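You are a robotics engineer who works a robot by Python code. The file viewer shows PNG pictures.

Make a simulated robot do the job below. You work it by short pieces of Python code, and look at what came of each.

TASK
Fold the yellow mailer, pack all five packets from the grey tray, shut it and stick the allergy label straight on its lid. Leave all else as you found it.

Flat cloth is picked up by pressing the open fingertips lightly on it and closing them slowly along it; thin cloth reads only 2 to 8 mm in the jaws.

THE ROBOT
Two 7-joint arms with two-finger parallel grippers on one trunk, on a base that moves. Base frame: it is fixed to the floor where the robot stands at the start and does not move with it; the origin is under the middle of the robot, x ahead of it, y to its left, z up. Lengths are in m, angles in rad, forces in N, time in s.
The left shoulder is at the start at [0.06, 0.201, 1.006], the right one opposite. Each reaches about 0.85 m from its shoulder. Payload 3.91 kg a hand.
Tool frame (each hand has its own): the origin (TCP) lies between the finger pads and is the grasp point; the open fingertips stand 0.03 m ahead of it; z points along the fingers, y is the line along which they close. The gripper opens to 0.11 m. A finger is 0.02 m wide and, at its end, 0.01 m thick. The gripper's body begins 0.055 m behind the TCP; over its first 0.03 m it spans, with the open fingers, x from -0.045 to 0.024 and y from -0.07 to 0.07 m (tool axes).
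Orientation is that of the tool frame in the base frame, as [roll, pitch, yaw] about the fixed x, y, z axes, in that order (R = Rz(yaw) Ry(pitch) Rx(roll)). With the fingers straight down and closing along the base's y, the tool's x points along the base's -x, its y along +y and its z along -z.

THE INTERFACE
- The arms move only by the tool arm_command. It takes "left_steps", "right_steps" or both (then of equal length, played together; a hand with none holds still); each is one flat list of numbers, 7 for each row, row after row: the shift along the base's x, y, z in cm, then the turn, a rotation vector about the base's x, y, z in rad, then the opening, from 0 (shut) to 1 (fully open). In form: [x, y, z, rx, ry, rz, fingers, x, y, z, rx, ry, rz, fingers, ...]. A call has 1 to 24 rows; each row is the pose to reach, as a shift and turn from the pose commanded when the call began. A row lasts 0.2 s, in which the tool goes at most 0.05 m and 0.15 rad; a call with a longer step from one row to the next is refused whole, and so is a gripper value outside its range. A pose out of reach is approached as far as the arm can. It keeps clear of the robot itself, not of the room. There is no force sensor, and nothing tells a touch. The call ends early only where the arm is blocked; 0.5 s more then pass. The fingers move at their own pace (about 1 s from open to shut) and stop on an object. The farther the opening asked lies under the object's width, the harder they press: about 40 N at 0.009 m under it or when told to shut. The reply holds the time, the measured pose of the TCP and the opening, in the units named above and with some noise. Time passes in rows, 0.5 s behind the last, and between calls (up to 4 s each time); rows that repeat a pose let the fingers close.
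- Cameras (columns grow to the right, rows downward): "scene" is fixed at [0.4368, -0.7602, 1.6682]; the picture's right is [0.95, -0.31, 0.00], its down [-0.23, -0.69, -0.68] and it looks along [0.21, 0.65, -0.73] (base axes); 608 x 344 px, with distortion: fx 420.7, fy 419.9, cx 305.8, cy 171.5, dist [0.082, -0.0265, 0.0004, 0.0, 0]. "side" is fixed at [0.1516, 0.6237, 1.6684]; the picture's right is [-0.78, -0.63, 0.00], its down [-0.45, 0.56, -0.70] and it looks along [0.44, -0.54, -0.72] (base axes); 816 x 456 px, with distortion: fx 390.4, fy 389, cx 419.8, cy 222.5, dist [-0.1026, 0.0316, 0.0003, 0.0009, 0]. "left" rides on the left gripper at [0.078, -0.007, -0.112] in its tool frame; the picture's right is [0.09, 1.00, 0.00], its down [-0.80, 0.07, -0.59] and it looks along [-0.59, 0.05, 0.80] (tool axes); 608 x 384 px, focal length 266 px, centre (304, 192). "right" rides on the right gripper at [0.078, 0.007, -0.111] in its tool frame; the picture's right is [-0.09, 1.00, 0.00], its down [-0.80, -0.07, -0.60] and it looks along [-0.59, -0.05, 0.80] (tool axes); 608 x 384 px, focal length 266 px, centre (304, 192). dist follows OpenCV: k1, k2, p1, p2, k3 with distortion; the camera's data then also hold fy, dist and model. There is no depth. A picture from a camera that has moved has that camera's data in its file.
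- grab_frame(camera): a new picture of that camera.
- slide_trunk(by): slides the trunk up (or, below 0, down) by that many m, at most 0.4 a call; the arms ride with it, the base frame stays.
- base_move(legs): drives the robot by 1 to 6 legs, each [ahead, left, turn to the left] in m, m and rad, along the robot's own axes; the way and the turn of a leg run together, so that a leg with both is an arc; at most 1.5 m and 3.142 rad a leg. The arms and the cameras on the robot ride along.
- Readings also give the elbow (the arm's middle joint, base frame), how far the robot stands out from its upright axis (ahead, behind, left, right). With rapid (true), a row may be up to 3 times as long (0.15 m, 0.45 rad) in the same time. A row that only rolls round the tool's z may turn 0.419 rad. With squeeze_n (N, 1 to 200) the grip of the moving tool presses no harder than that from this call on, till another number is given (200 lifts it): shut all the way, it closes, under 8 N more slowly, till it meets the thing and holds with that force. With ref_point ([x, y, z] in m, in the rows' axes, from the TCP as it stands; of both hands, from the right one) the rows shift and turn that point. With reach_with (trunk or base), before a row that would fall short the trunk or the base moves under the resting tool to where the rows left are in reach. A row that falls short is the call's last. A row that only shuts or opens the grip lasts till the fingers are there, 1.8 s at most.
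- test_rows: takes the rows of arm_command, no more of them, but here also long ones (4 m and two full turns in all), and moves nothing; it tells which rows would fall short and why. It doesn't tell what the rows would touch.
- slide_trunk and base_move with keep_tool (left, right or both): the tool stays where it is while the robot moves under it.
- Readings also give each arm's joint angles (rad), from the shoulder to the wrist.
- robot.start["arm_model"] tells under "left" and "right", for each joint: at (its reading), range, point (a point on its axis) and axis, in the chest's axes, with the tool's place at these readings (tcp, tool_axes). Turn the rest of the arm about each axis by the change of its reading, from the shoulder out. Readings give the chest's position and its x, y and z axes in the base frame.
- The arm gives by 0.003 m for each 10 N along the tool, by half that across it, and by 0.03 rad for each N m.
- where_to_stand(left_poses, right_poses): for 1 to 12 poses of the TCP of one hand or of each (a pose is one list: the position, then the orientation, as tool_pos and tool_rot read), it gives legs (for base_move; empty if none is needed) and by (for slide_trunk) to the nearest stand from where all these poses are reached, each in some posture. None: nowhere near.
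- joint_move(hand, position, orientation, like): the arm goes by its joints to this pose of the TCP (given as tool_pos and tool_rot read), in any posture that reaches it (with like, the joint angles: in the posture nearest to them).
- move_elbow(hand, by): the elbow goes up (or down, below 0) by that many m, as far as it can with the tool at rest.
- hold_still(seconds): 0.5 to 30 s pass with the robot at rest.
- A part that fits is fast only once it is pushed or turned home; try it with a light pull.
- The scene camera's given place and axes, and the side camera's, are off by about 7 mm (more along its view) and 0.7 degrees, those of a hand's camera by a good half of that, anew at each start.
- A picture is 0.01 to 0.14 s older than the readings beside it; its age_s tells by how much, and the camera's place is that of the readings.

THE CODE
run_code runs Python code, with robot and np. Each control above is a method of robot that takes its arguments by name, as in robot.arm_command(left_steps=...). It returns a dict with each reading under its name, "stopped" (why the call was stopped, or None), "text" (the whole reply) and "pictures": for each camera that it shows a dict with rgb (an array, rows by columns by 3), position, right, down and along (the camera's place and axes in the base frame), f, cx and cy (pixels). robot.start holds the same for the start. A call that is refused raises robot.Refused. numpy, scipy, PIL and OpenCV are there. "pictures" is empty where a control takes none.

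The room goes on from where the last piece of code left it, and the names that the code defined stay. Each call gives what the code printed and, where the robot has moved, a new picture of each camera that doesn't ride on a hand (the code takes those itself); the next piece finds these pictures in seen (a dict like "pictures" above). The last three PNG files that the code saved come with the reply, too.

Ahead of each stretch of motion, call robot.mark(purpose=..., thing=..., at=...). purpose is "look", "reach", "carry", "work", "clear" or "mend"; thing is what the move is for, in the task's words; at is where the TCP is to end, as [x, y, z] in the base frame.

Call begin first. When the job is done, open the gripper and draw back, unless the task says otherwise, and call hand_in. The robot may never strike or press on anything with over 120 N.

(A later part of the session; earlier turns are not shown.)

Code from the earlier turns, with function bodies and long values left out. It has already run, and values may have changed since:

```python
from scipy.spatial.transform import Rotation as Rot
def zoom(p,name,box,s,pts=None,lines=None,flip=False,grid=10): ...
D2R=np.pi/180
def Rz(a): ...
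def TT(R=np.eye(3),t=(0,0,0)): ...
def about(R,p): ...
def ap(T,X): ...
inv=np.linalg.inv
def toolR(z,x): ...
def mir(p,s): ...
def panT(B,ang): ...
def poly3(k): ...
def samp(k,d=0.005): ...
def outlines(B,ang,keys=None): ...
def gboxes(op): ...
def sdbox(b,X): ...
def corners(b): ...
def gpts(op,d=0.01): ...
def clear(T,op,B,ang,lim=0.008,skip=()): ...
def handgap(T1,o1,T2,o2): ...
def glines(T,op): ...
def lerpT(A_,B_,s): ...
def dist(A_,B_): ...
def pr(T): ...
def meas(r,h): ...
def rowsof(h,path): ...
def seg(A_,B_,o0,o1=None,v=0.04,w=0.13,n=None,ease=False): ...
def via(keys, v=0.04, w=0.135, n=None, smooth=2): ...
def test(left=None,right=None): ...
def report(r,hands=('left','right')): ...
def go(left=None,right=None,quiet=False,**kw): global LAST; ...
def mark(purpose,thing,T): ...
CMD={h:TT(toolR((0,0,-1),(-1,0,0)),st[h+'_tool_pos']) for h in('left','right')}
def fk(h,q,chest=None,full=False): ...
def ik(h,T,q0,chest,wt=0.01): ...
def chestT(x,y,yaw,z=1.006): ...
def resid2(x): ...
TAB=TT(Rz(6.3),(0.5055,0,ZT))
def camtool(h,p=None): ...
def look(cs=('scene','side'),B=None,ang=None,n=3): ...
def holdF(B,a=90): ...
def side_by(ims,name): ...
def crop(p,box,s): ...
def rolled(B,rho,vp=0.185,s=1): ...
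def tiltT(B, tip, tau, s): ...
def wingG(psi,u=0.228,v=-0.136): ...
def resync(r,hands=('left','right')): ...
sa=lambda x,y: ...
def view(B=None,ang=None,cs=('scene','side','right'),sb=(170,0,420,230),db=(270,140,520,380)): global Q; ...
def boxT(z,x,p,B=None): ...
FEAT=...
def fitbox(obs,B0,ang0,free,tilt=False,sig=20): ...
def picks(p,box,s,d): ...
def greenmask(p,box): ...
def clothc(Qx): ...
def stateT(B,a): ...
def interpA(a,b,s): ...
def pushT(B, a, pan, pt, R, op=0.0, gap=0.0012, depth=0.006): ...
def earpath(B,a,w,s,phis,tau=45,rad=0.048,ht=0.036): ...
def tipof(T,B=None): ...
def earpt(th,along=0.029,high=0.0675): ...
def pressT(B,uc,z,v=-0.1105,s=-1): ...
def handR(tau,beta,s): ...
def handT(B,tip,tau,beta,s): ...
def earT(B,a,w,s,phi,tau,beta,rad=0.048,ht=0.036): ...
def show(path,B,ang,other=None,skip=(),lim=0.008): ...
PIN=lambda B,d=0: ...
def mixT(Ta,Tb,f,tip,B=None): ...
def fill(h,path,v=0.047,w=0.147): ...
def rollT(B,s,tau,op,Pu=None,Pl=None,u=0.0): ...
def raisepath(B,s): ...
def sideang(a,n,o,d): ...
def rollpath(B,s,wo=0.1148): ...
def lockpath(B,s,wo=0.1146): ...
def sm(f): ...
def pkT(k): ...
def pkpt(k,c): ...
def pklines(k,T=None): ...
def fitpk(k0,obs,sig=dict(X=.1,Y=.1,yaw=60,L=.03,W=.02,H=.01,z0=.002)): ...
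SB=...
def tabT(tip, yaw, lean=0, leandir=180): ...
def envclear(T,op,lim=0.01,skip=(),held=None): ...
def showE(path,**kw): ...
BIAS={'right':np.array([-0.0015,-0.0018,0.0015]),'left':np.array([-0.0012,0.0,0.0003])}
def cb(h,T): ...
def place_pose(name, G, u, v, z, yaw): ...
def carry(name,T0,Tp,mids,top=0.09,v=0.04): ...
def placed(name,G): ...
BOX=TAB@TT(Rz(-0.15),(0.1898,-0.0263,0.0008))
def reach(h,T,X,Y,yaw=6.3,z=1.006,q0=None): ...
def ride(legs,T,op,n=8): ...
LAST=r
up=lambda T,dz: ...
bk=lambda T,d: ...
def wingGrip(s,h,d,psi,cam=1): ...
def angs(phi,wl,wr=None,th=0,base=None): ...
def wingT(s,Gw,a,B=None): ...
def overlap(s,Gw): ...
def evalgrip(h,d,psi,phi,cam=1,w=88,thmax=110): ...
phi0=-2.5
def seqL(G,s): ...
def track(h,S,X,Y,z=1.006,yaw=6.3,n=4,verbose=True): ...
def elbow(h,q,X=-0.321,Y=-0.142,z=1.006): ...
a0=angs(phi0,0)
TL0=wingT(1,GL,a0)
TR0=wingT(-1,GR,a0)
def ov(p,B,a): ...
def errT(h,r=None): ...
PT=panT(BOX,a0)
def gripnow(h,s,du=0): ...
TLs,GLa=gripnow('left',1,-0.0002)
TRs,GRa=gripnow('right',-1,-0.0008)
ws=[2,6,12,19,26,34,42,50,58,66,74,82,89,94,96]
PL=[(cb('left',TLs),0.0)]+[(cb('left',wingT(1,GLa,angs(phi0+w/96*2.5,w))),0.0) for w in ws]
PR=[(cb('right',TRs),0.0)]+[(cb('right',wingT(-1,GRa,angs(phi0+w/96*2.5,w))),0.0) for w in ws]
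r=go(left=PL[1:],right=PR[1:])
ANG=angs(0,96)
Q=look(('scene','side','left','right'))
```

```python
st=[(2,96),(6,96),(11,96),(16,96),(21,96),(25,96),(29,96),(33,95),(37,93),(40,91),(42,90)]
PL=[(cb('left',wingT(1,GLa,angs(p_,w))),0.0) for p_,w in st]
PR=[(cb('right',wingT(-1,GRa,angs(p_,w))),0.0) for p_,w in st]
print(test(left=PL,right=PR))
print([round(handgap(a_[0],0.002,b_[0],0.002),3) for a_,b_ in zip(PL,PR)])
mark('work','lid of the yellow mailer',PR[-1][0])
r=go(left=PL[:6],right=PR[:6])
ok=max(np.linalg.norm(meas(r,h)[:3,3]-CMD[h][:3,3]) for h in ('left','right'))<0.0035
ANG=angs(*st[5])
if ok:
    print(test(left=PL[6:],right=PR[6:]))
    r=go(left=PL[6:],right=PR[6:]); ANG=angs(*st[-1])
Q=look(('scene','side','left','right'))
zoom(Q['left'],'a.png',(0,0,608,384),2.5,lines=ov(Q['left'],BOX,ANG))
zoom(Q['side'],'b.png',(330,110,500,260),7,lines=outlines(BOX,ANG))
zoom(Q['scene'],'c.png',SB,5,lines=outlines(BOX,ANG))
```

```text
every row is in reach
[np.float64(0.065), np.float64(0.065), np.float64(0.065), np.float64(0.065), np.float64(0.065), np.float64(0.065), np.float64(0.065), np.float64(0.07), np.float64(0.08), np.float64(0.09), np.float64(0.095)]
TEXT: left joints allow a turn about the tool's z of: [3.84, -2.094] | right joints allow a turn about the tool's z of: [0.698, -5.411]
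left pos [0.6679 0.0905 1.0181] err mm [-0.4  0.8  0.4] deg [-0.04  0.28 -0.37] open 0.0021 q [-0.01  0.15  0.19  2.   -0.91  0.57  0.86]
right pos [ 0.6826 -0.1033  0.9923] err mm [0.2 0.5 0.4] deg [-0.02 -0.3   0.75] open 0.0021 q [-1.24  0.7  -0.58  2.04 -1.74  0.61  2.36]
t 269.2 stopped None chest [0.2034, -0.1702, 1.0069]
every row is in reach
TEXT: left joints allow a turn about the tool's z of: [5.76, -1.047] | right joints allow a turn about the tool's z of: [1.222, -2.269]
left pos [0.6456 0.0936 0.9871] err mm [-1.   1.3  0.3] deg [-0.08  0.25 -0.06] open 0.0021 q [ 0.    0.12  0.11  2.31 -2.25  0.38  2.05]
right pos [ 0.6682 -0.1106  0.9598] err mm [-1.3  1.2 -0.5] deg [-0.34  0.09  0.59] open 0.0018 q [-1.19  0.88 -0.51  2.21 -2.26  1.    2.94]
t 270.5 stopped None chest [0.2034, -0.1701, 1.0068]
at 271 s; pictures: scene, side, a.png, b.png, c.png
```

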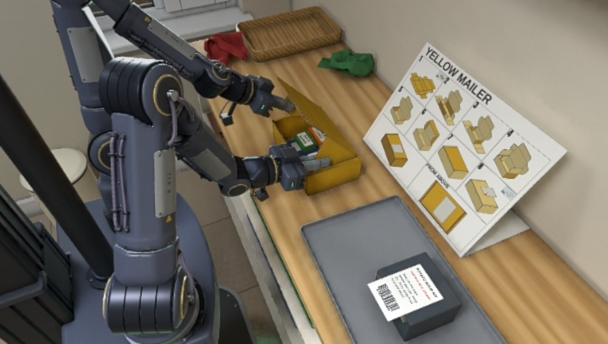

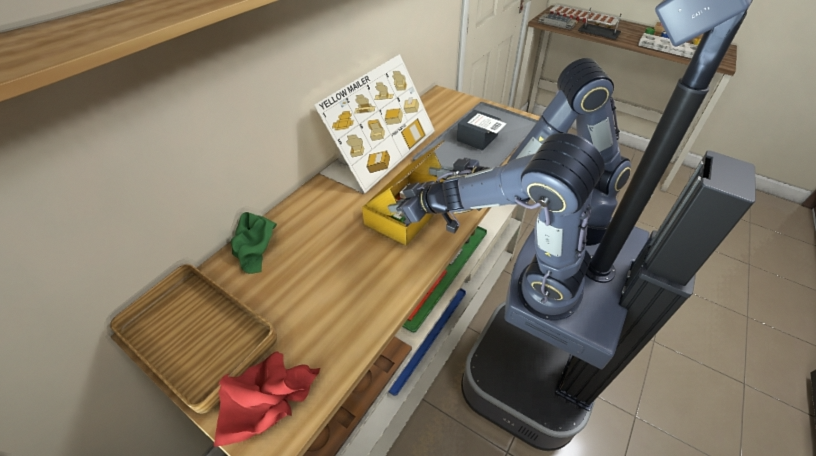

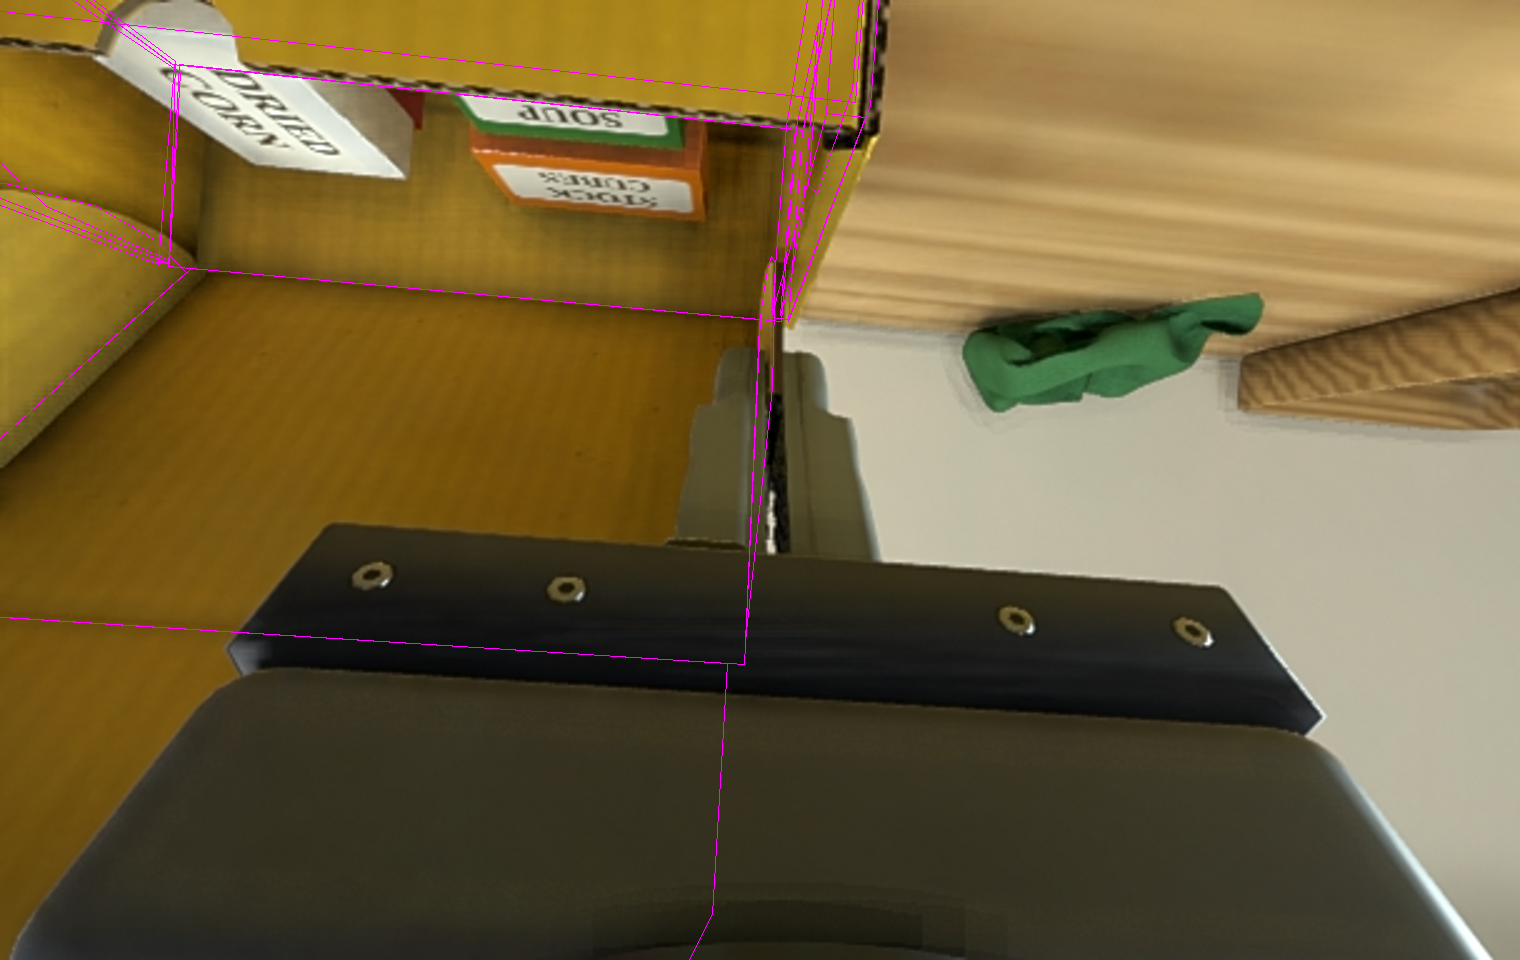

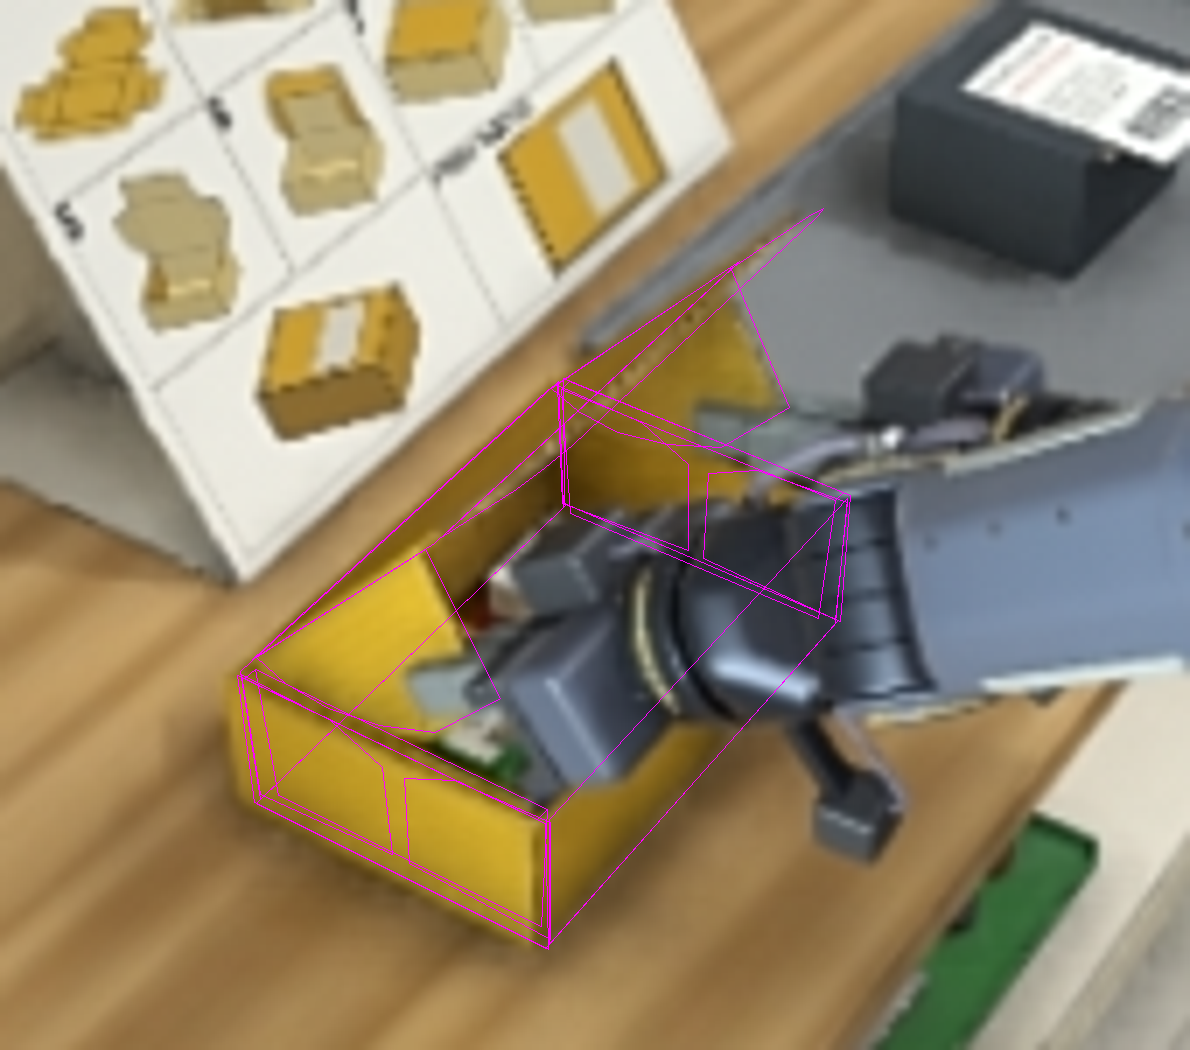

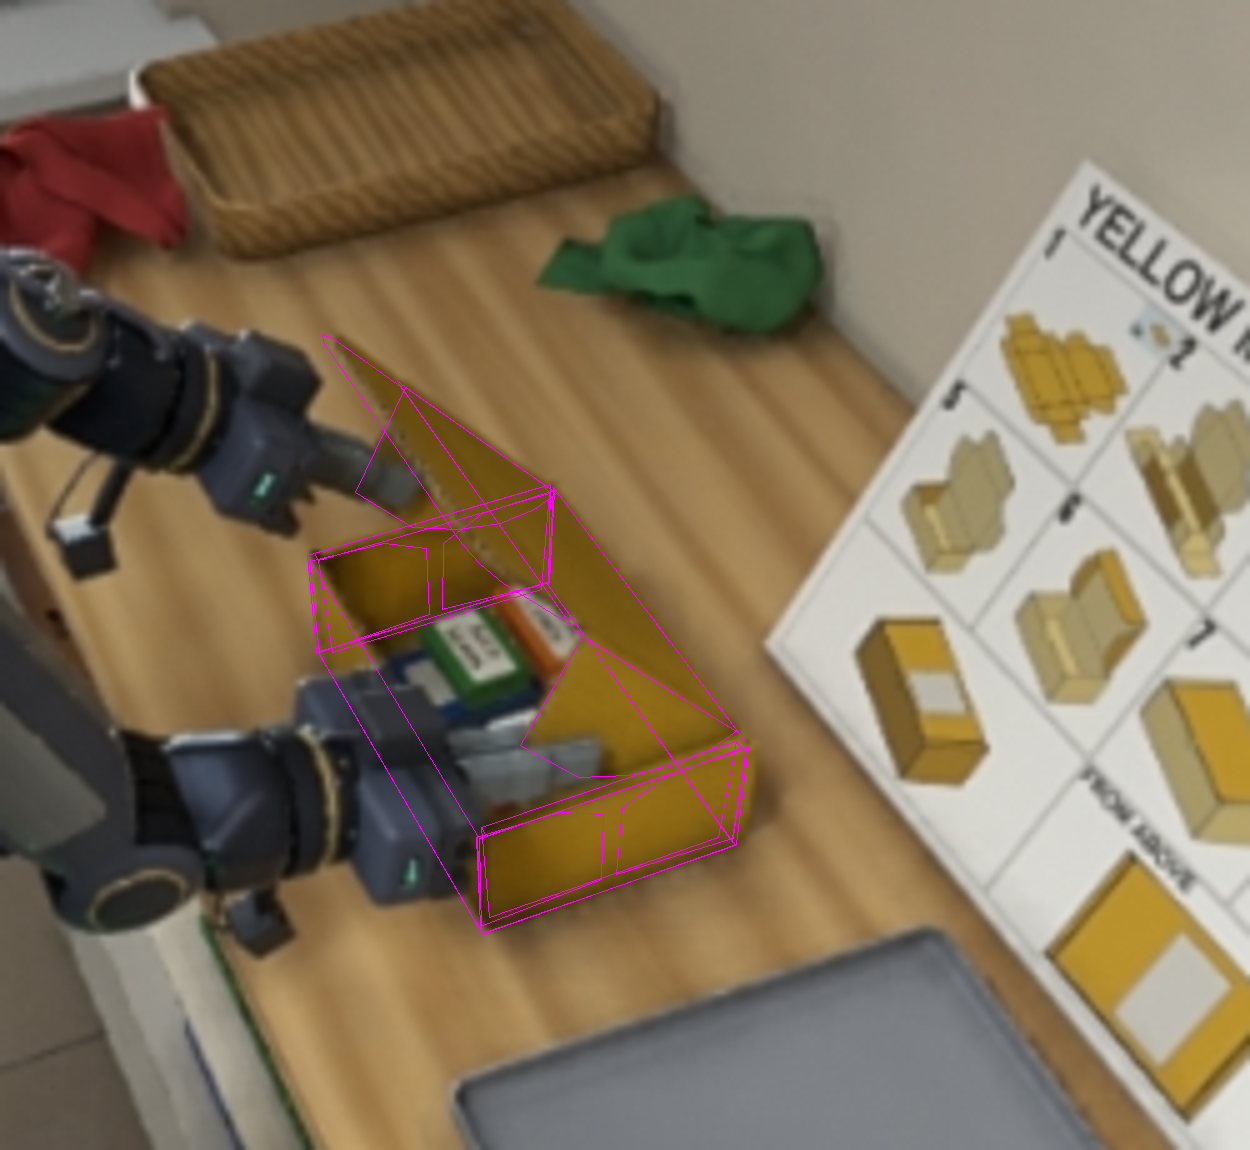

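```python
Qc=Q
zoom(Q['scene'],'a.png',(265,70,375,205),9)
zoom(Q['side'],'b.png',(355,135,465,250),10)
zoom(Q['right'],'c.png',(0,0,608,384),2.5,lines=ov(Q['right'],BOX,ANG))
print(FEAT)
```

```text
{'sFL': ('base', -0.038, 0.1073), 'sBL': ('base', 0.038, 0.1073), 'sFR': ('base', -0.038, -0.1073), 'sBR': ('base', 0.038, -0.1073), 'notch': ('front', -0.132, 0), 'inBL': ('inL', 0.065, 0.2605), 'inFL': ('inL', -0.065, 0.2605), 'fwL': ('front', -0.143, 0.111), 'wingL': ('wingL', 0.2545, 0.164), 'wing2L': ('wingL', 0.208, 0.164), 'lidfL': ('lid', 0.283, 0.099), 'lidhL': ('lid', 0.1445, 0.103), 'eF0L': ('earFL', -0.076, 0.178), 'eF1L': ('earFL', -0.125, 0.178), 'eF2L': ('earFL', -0.138, 0.154), 'eB0L': ('earBL', 0.076, 0.178), 'eB1L': ('earBL', 0.125, 0.178), 'eB2L': ('earBL', 0.138, 0.154), 'cFL': ('base', -0.0715, 0.111), 'cBL': ('base', 0.0715, 0.111), 'bwL': ('back', 0.143, 0.111), 'oFL': ('outL', -0.0725, 0.185), 'oBL': ('outL', 0.0725, 0.185), 'tkL': ('tuck', 0.346, 0.092), 'inBR': ('inR', 0.065, -0.2605), 'inFR': ('inR', -0.065, -0.2605), 'fwR': ('front', -0.143, -0.111), 'wingR': ('wingR', 0.2545, -0.164), 'wing2R': ('wingR', 0.208, -0.164), 'lidfR': ('lid', 0.283, -0.099), 'lidhR': ('lid', 0.1445, -0.103), 'eF0R': ('earFR', -0.076, -0.178), 'eF1R': ('earFR', -0.125, -0.178), 'eF2R': ('earFR', -0.138, -0.154), 'eB0R': ('earBR', 0.076, -0.178), 'eB1R': ('earBR', 0.125, -0.178), 'eB2R': ('earBR', 0.138, -0.154), 'cFR': ('base', -0.0715, -0.111), 'cBR': ('base', 0.0715, -0.111), 'bwR': ('back', 0.143, -0.111), 'oFR': ('outR', -0.0725, -0.185), 'oBR': ('outR', 0.0725, -0.185), 'tkR': ('tuck', 0.346, -0.092)}
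at 271 s; pictures: a.png, b.png, c.png
```

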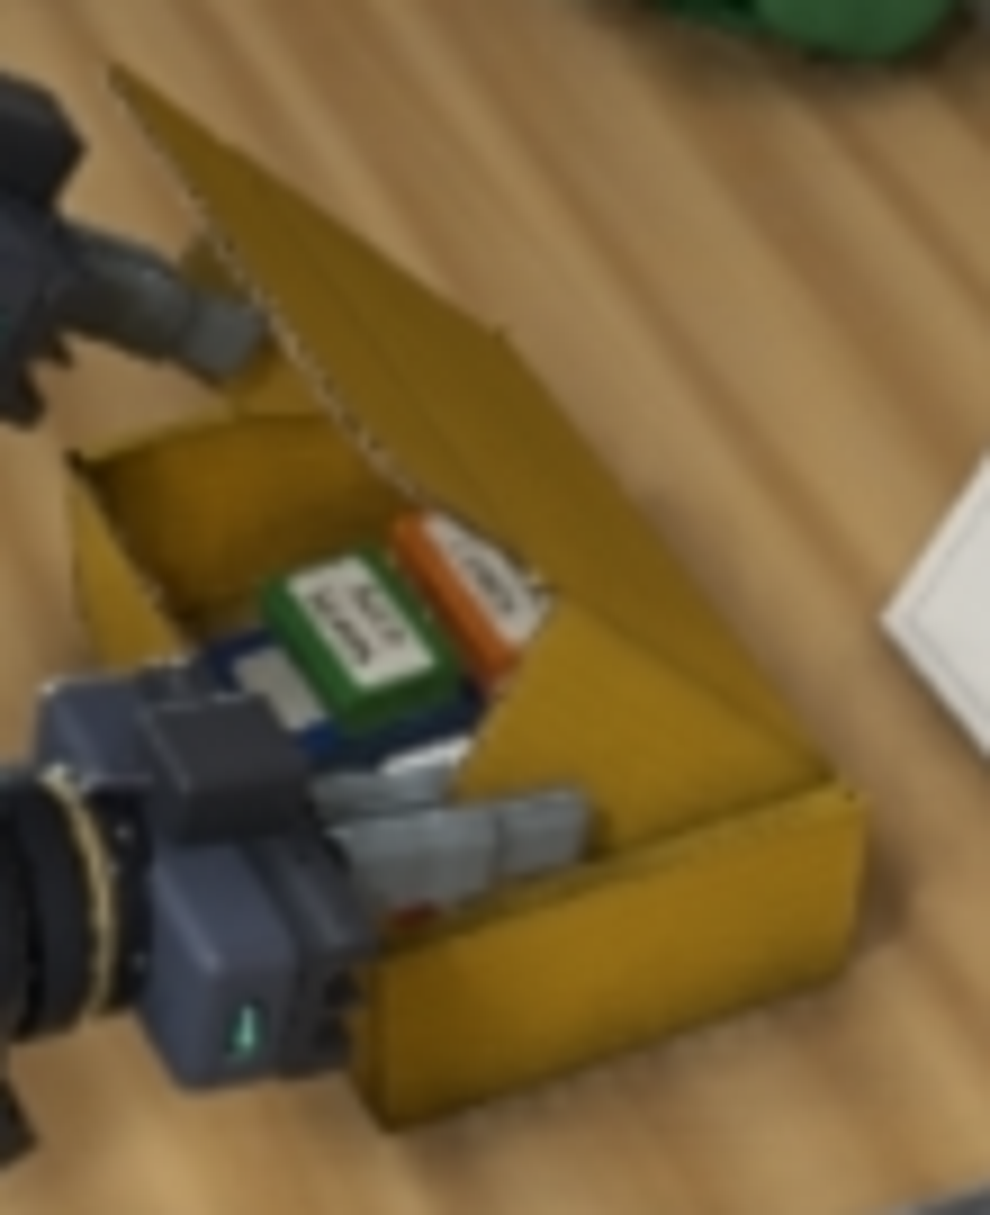

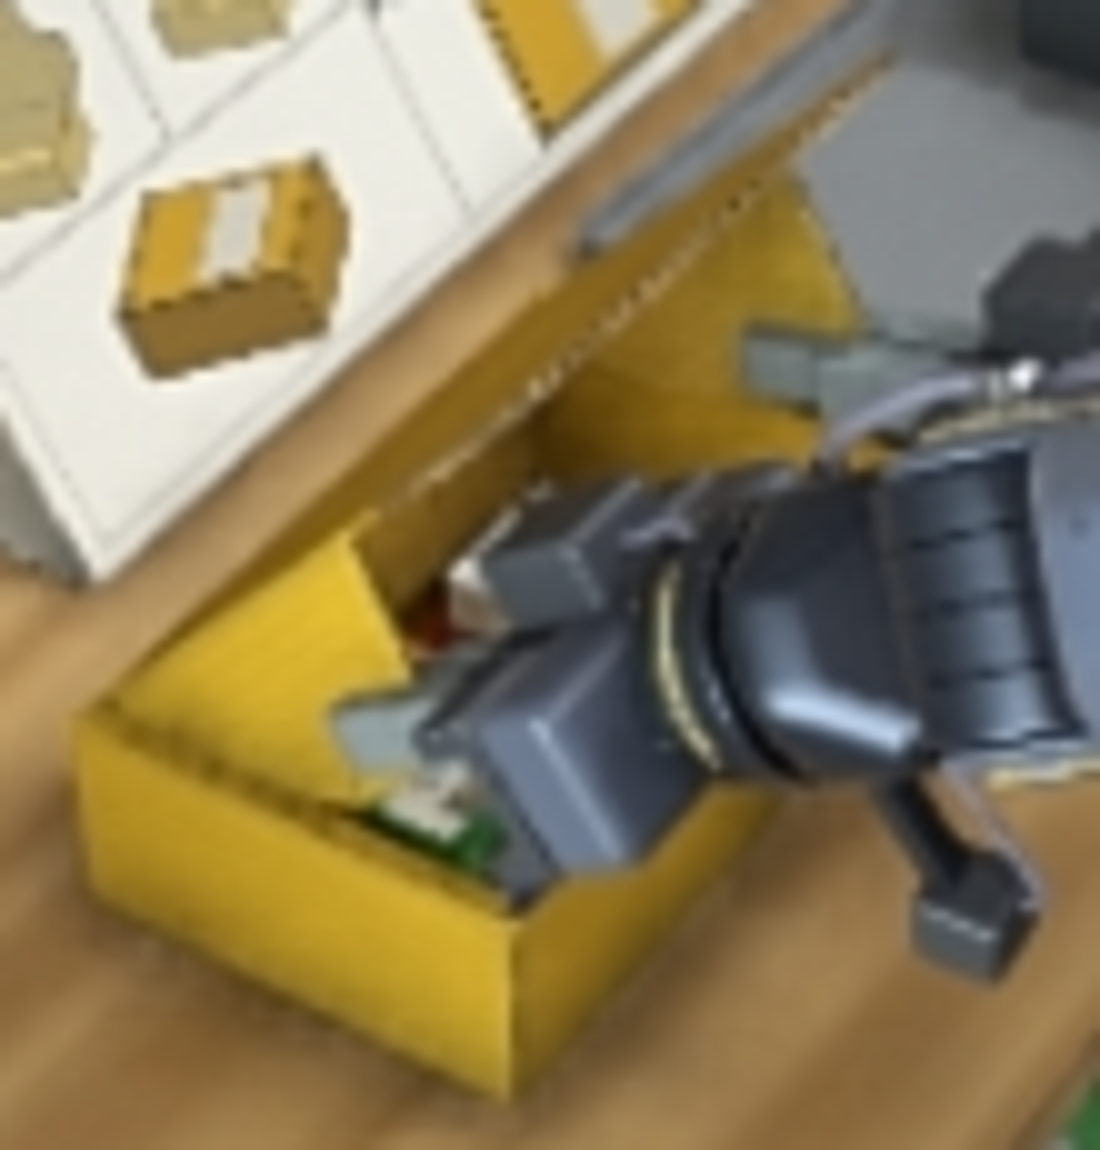

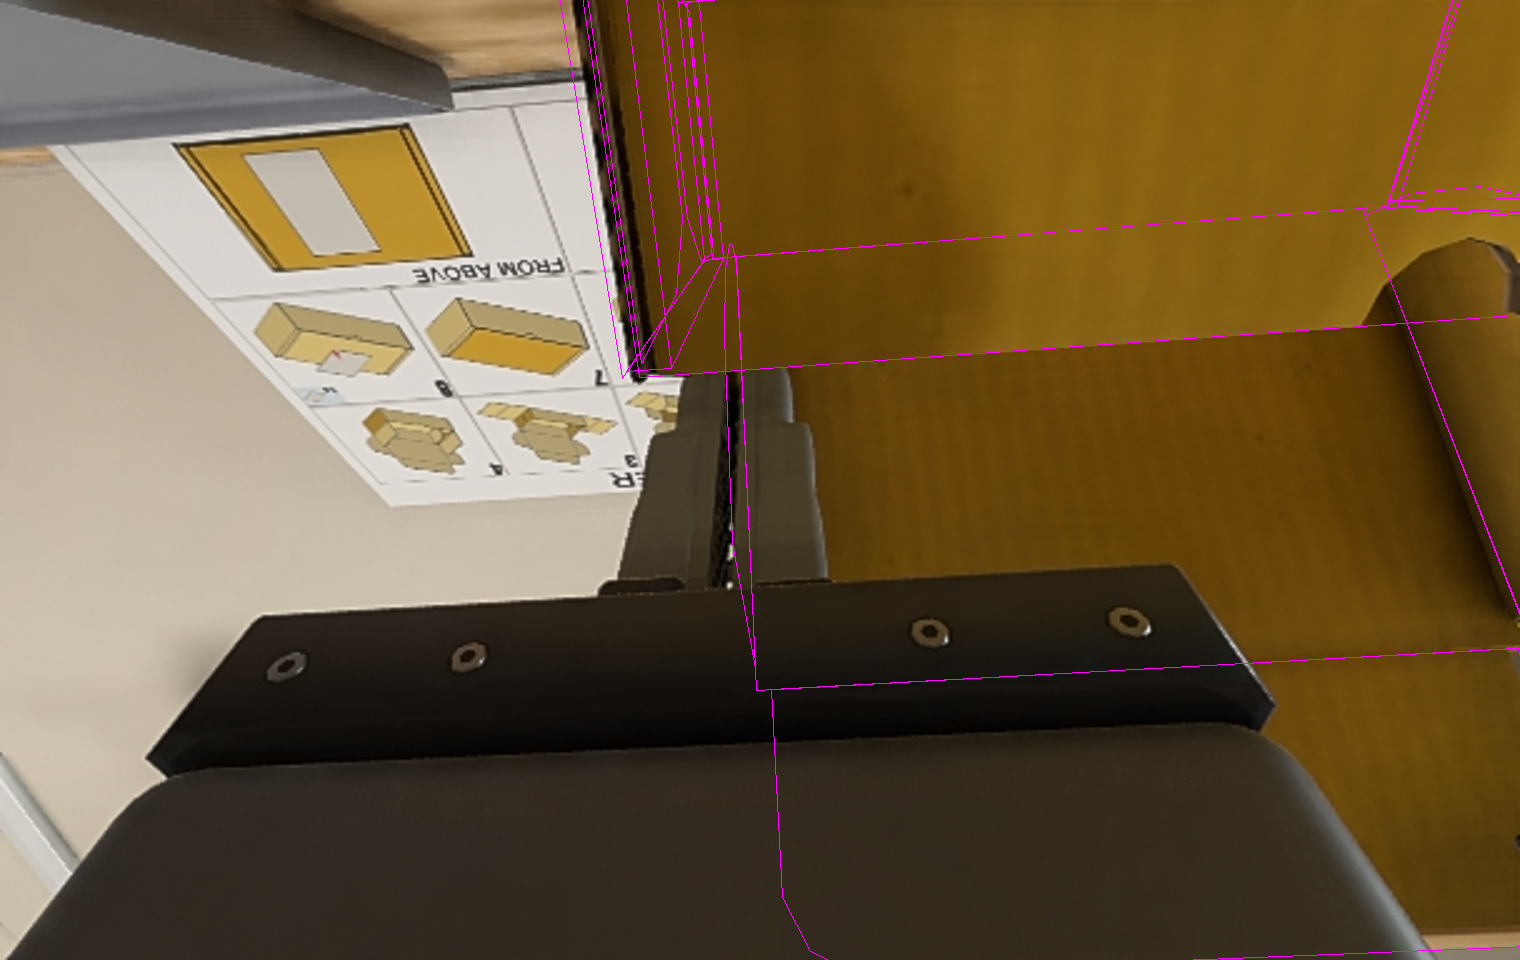

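```python
hb=(0,0,608,384)
obs=picks(Qc['scene'],(265,70,375,205),9,{'oBR':(865,790),('base',0.0725,-0.1135):(845,970),('base',-0.0725,-0.1135):(390,1131),'oFL':(72,455),'lidhR':(828,768),'bwL':(503,327),'lidfR':(553,597),'tkL':(112,64)})
obs+=picks(Qc['side'],(355,135,465,250),10,{'oBL':(78,712),('base',0.0725,0.1135):(92,888),('base',-0.0725,0.1135):(512,1106),'oFL':(515,922),('wingL',0.277,0.103):(350,535)})
obs+=picks(Qc['left'],hb,2.5,{'fwL':(868,131),('front',-0.143,0.0115):(240,68),('front',-0.143,-0.0115):(100,53),('lid',0.1435,-0.1015):(205,270)})
obs+=picks(Qc['right'],hb,2.5,{'fwR':(645,378)})
B2,A2=fitbox(obs,BOX,ANG,['back','lid','front'])
for h,s,G_ in (('left',1,GLa),('right',-1,GRa)):
    M=lerpT(meas(LAST,h),camtool(h),0.5); W=inv(panT(B2,A2)['wingL' if s>0 else 'wingR'])@M
    print(h,'tip in wing coords now',ap(W,(0,0,0.03)).round(4),'was',ap(G_,(0,0,0.03)).round(4),(Rot.from_matrix(W[:3,:3]@G_[:3,:3].T).as_rotvec()/D2R).round(1))
zoom(Qc['left'],'a.png',hb,2.5,lines=ov(Qc['left'],B2,A2))
zoom(Qc['scene'],'b.png',(265,70,375,205),9,lines=outlines(B2,A2))
```

```text
pose in TAB [ 0.1946 -0.0247  0.0017] [-0.1  0.2  0. ] {'front': 90.2, 'back': 91.0, 'earFR': 90.0, 'earBR': 90.0, 'earFL': 90.0, 'lid': 41.3, 'earBL': 90.0, 'outR': 90.0, 'spR': 90.0, 'inR': 90.0, 'outL': 90.0, 'spL': 90.0, 'inL': 90.0, 'wingL': 90.0, 'wingR': 90.0, 'tuck': 0.0}
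res [('oBR', 0.5), (('base', 0.0725, -0.1135), 0.2), (('base', -0.0725, -0.1135), 0.5), ('oFL', 0.6), ('lidhR', 1.1), ('bwL', 0.4), ('lidfR', 2.7), ('tkL', 2.9), ('oBL', 0.7), (('base', 0.0725, 0.1135), 0.7), (('base', -0.0725, 0.1135), 0.7), ('oFL', 0.5), (('wingL', 0.277, 0.103), 0.1), ('fwL', 4.6), (('front', -0.143, 0.0115), 0.6), (('front', -0.143, -0.0115), 3.4), (('lid', 0.1435, -0.1015), 1.5), ('fwR', 6.1)]
left tip in wing coords now [0.2315 0.1456 0.0009] was [ 0.2308  0.1441 -0.    ] [-0.2  0.2 -0.3]
right tip in wing coords now [ 0.2167 -0.1516 -0.0001] was [ 0.2152 -0.1489  0.    ] [0.6 0.1 0.2]
at 271 s; pictures: a.png, b.png
```

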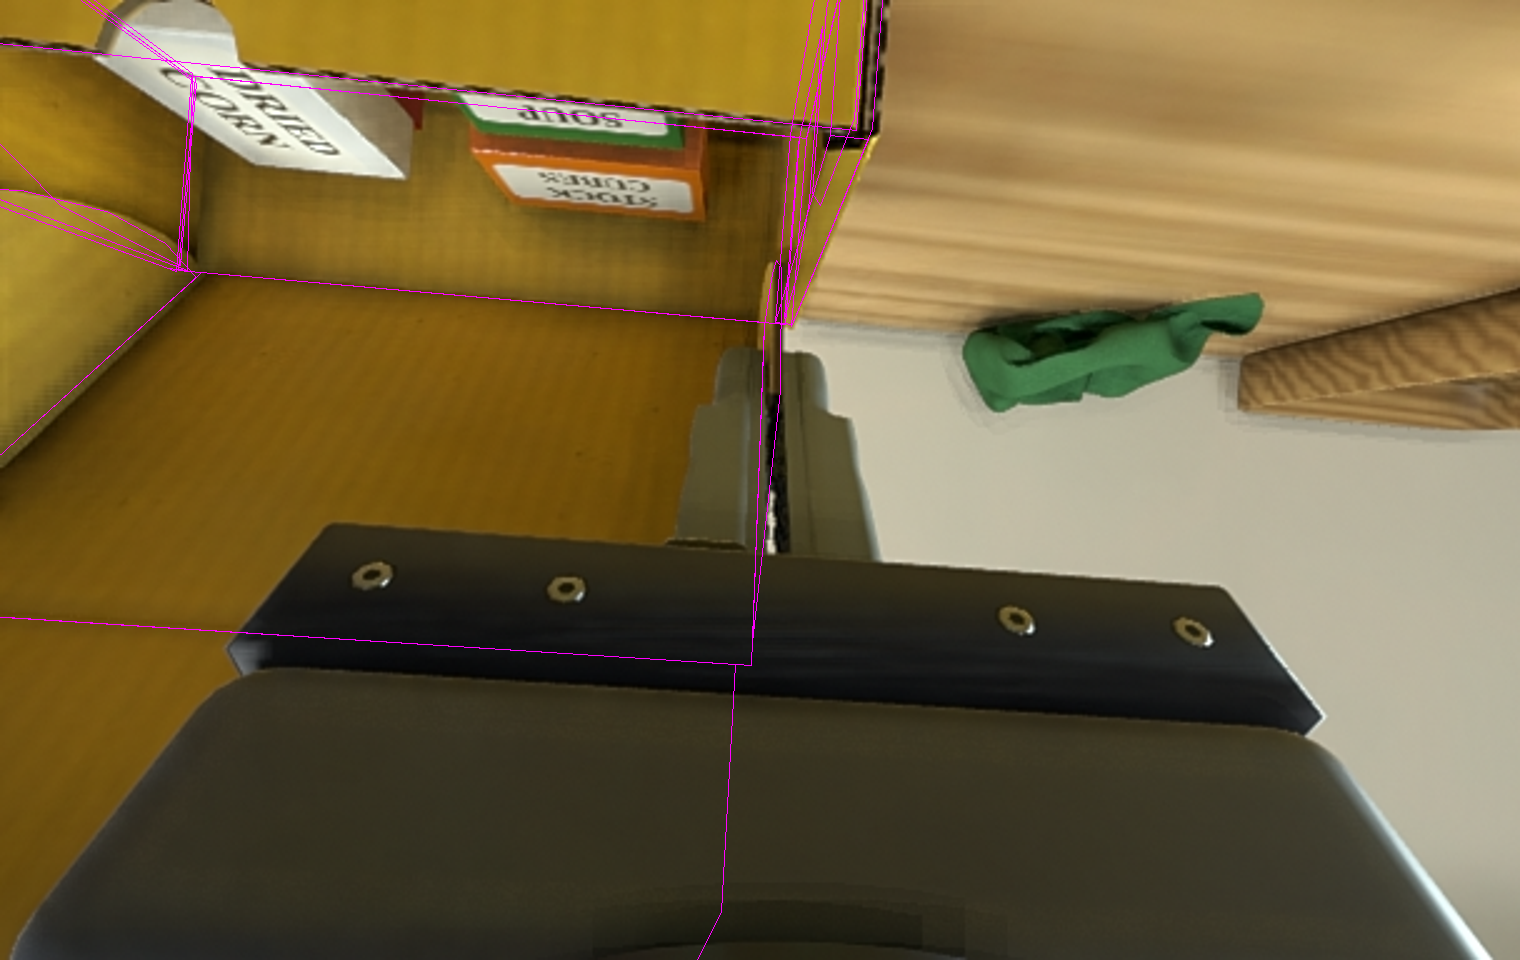

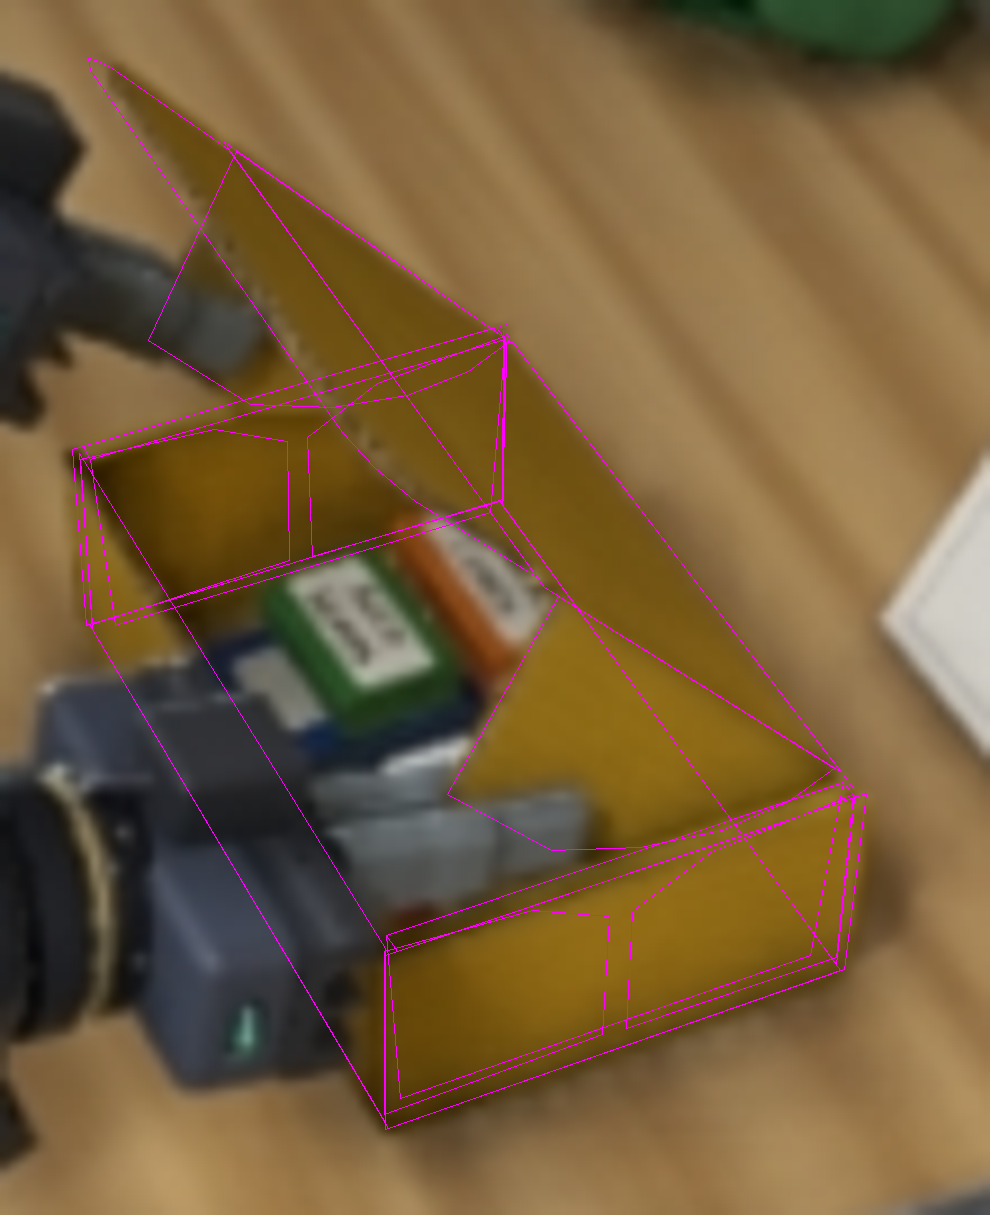

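```python
BOX_old=BOX.copy()
BOX=TAB@TT(Rz(0.0),(0.1944,-0.0249,0.0010))
ANG.update(front=89.6,back=92.3); ANG=angs(42,86,90,0)
for h,s,G_ in (('left',1,GLa),('right',-1,GRa)):
    M=lerpT(meas(LAST,h),camtool(h),0.5); W=inv(panT(BOX,angs(42,90))['wingL' if s>0 else 'wingR'])@M
    print(h,'tip in wing coords now',ap(W,(0,0,0.03)).round(4),'was',ap(G_,(0,0,0.03)).round(4))
def forkR(lam):
    # box axes: fingers down, top of the hand leaning to the front by lam; camera toward +v
    a=np.array([-np.sin(lam*D2R),0,np.cos(lam*D2R)]); return toolR(-a,(0,1,0)),a,np.array([np.cos(lam*D2R),0,np.sin(lam*D2R)])
def flapFork(a_,lam,op,s_in=0.0365,gap=0.0,v=0.0,B=None):
    B=BOX if B is None else B
    Tt=panT(np.eye(4),a_)['tuck']; Hf=ap(Tt,(0.283,0,0)); f=Tt[:3,0]; n=-Tt[:3,2]
    R,a,b=forkR(lam)
    if n@b>0: tip=Hf+f*(s_in+0.008)+n*(0.0008+gap)+b*(op/2+0.008)
    else: tip=Hf+f*s_in+n*(0.0008+gap)+b*(op/2)
    tip=tip+np.array([0,v,0]); return B@TT(R,tip+0.03*a)
OPF=0.052
for th in (0,20,40,48,60,70,80,90,100,110,113):
    a_=angs(42,86,90,th); T=flapFork(a_,0,OPF)
    print(th,tipof(T,BOX),clear(T,OPF,BOX,a_,lim=0.008),round(handgap(T,OPF,CMD['right'],0.002),3),clear(meas(LAST,'right'),0.002,BOX,a_,lim=0.012,skip=('wingR','outR','spR','inR')))
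Tpre=flapFork(angs(42,86,90,0),0,OPF,gap=0.014)
T0=CMD['left']; sh=lambda T,d: TT(t=BOX[:3,:3]@np.array(d))@T
T1=sh(T0,(0,0.002,0))
keys=[(T1,0.014),(bk(T1,0.04),0.014),(sh(bk(T1,0.06),(0,0.03,0.004)),0.02),(tabT((0.125,0.145,0.19),150,35,165),0.03),(tabT((0.135,0.12,0.245),118,15,150),0.042),(tabT((0.158,0.03,0.25),94,2,150),OPF),(Tpre,OPF)]
PL=fill('left',[(T1,0.014)]+via(keys,v=0.035,w=0.14,smooth=1))
showE(PL,lim=0.015); print(len(PL),test(left=PL))
```

```text
left tip in wing coords now [0.2303 0.144  0.0005] was [ 0.2308  0.1441 -0.    ]
right tip in wing coords now [ 0.2157 -0.1498  0.0002] was [ 0.2152 -0.1489  0.    ]
0 [-0.0202  0.      0.2091] {'tip-:tuck': 0.2} 0.09 {}
20 [-0.03    0.      0.1971] {'tip-:tuck': 0.5} 0.078 {}
40 [-0.035  -0.      0.1825] {'tip-:tuck': 0.7} 0.065 {}
48 [-0.0355 -0.      0.1763] {'tip-:tuck': 0.8} 0.061 {}
60 [-0.0349  0.      0.1687] {'tip+:lid': 7.5, 'tip-:tuck': 1.5} 0.056 {}
70 [-0.0332  0.      0.1626] {'tip+:lid': 4.9, 'tip-:tuck': 1.7} 0.054 {}
80 [-0.0304 -0.      0.1568] {'tip+:lid': 3.7, 'tip-:tuck': 1.7} 0.052 {}
90 [-0.0267  0.      0.1517] {'tip+:lid': 2.4, 'tip-:tuck': 1.7} 0.052 {}
100 [-0.0221  0.      0.1472] {'tip+:lid': 2.6, 'tip-:tuck': 1.6} 0.054 {'fin+:tuck': 9.9}
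110 [-0.0169  0.      0.1436] {'tip+:lid': 4.3, 'tip-:tuck': 1.4} 0.057 {'fin+:tuck': 6.2}
113 [-0.0152  0.      0.1427] {'tip+:lid': 5.0, 'tip-:tuck': 1.4} 0.058 {'fin+:tuck': 5.4}
[0.1746 0.0782 0.1099] 0.014 {'tip+:wingL': 3.3, 'fin+:wingL': 3.3, 'tip-:wingL': 9.1, 'fin-:wingL': 9.5}
[0.1481 0.0798 0.1293] 0.014 {'tip+:wingL': 6.1, 'tip-:wingL': 8.1}
[0.1302 0.101  0.1455] 0.019 {}
[0.1262 0.1157 0.1577] 0.022 {}
[0.1261 0.1237 0.1668] 0.024 {}
[0.1258 0.132  0.176 ] 0.027 {}
[0.1253 0.1405 0.1853] 0.029 {}
[0.1261 0.142  0.1955] 0.031 {}
[0.1282 0.1367 0.2065] 0.034 {}
[0.1302 0.1315 0.2177] 0.036 {}
[0.1322 0.1265 0.2289] 0.039 {}
[0.1343 0.1214 0.2401] 0.041 {}
[0.1387 0.1048 0.2457] 0.044 {}
[0.145  0.0799 0.247 ] 0.046 {}
[0.1514 0.055  0.2484] 0.049 {}
[0.1595 0.0281 0.2473] 0.052 {}
[0.1719 0.0013 0.234 ] 0.052 {'tip-:tuck': 13.4}
[ 0.1846 -0.0249  0.2195] 0.052 {'tip-:tuck': 13.7}
18 every row is in reach
at 271 s; pictures: scene, side
```

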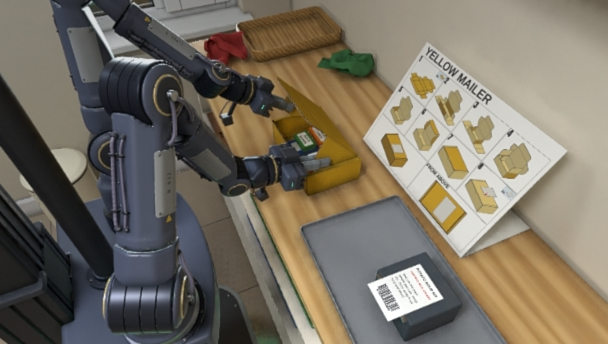

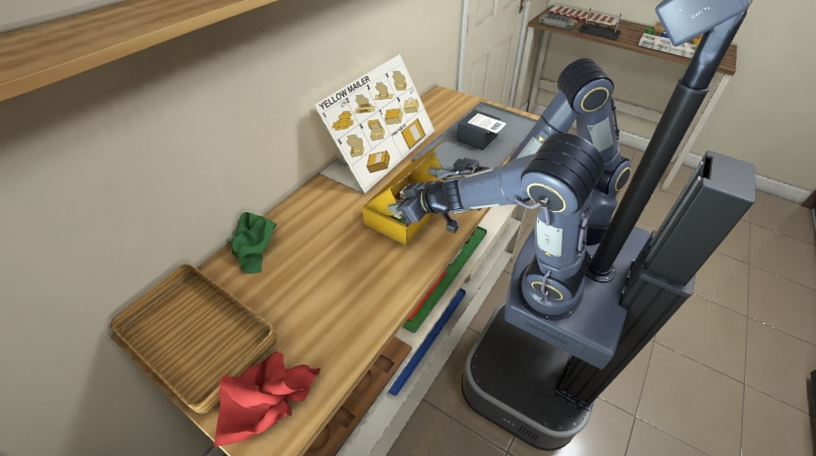

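```python
T1=sh(T0,(0,0.0035,0))
mark('clear','left wing of the lid',T1)
r=go(left=[(T1,0.016)],right=[(CMD['right'],0.0)],squeeze_n=40)
Q=look(('scene','side','left'))
zoom(Q['left'],'a.png',(200,0,420,240),5,lines=ov(Q['left'],BOX,ANG))
zoom(Q['side'],'b.png',(355,135,465,250),10)
```

```text
TEXT: left joints allow a turn about the tool's z of: [5.76, -1.047] | right joints allow a turn about the tool's z of: [1.222, -2.269]
left pos [0.6453 0.0972 0.9869] err mm [-0.9  1.4  0.1] deg [-0.22  0.29 -0.01] open 0.0160 q [ 0.01  0.12  0.1   2.31 -2.26  0.37  2.06]
right pos [ 0.6704 -0.112   0.963 ] err mm [ 0.9 -0.2  2.7] deg [-0.42 -0.09  0.25] open 0.0018 q [-1.19  0.88 -0.51  2.21 -2.26  1.    2.93]
t 271.9 stopped None chest [0.2035, -0.169, 1.0072]
at 272 s; pictures: scene, side, a.png, b.png
```

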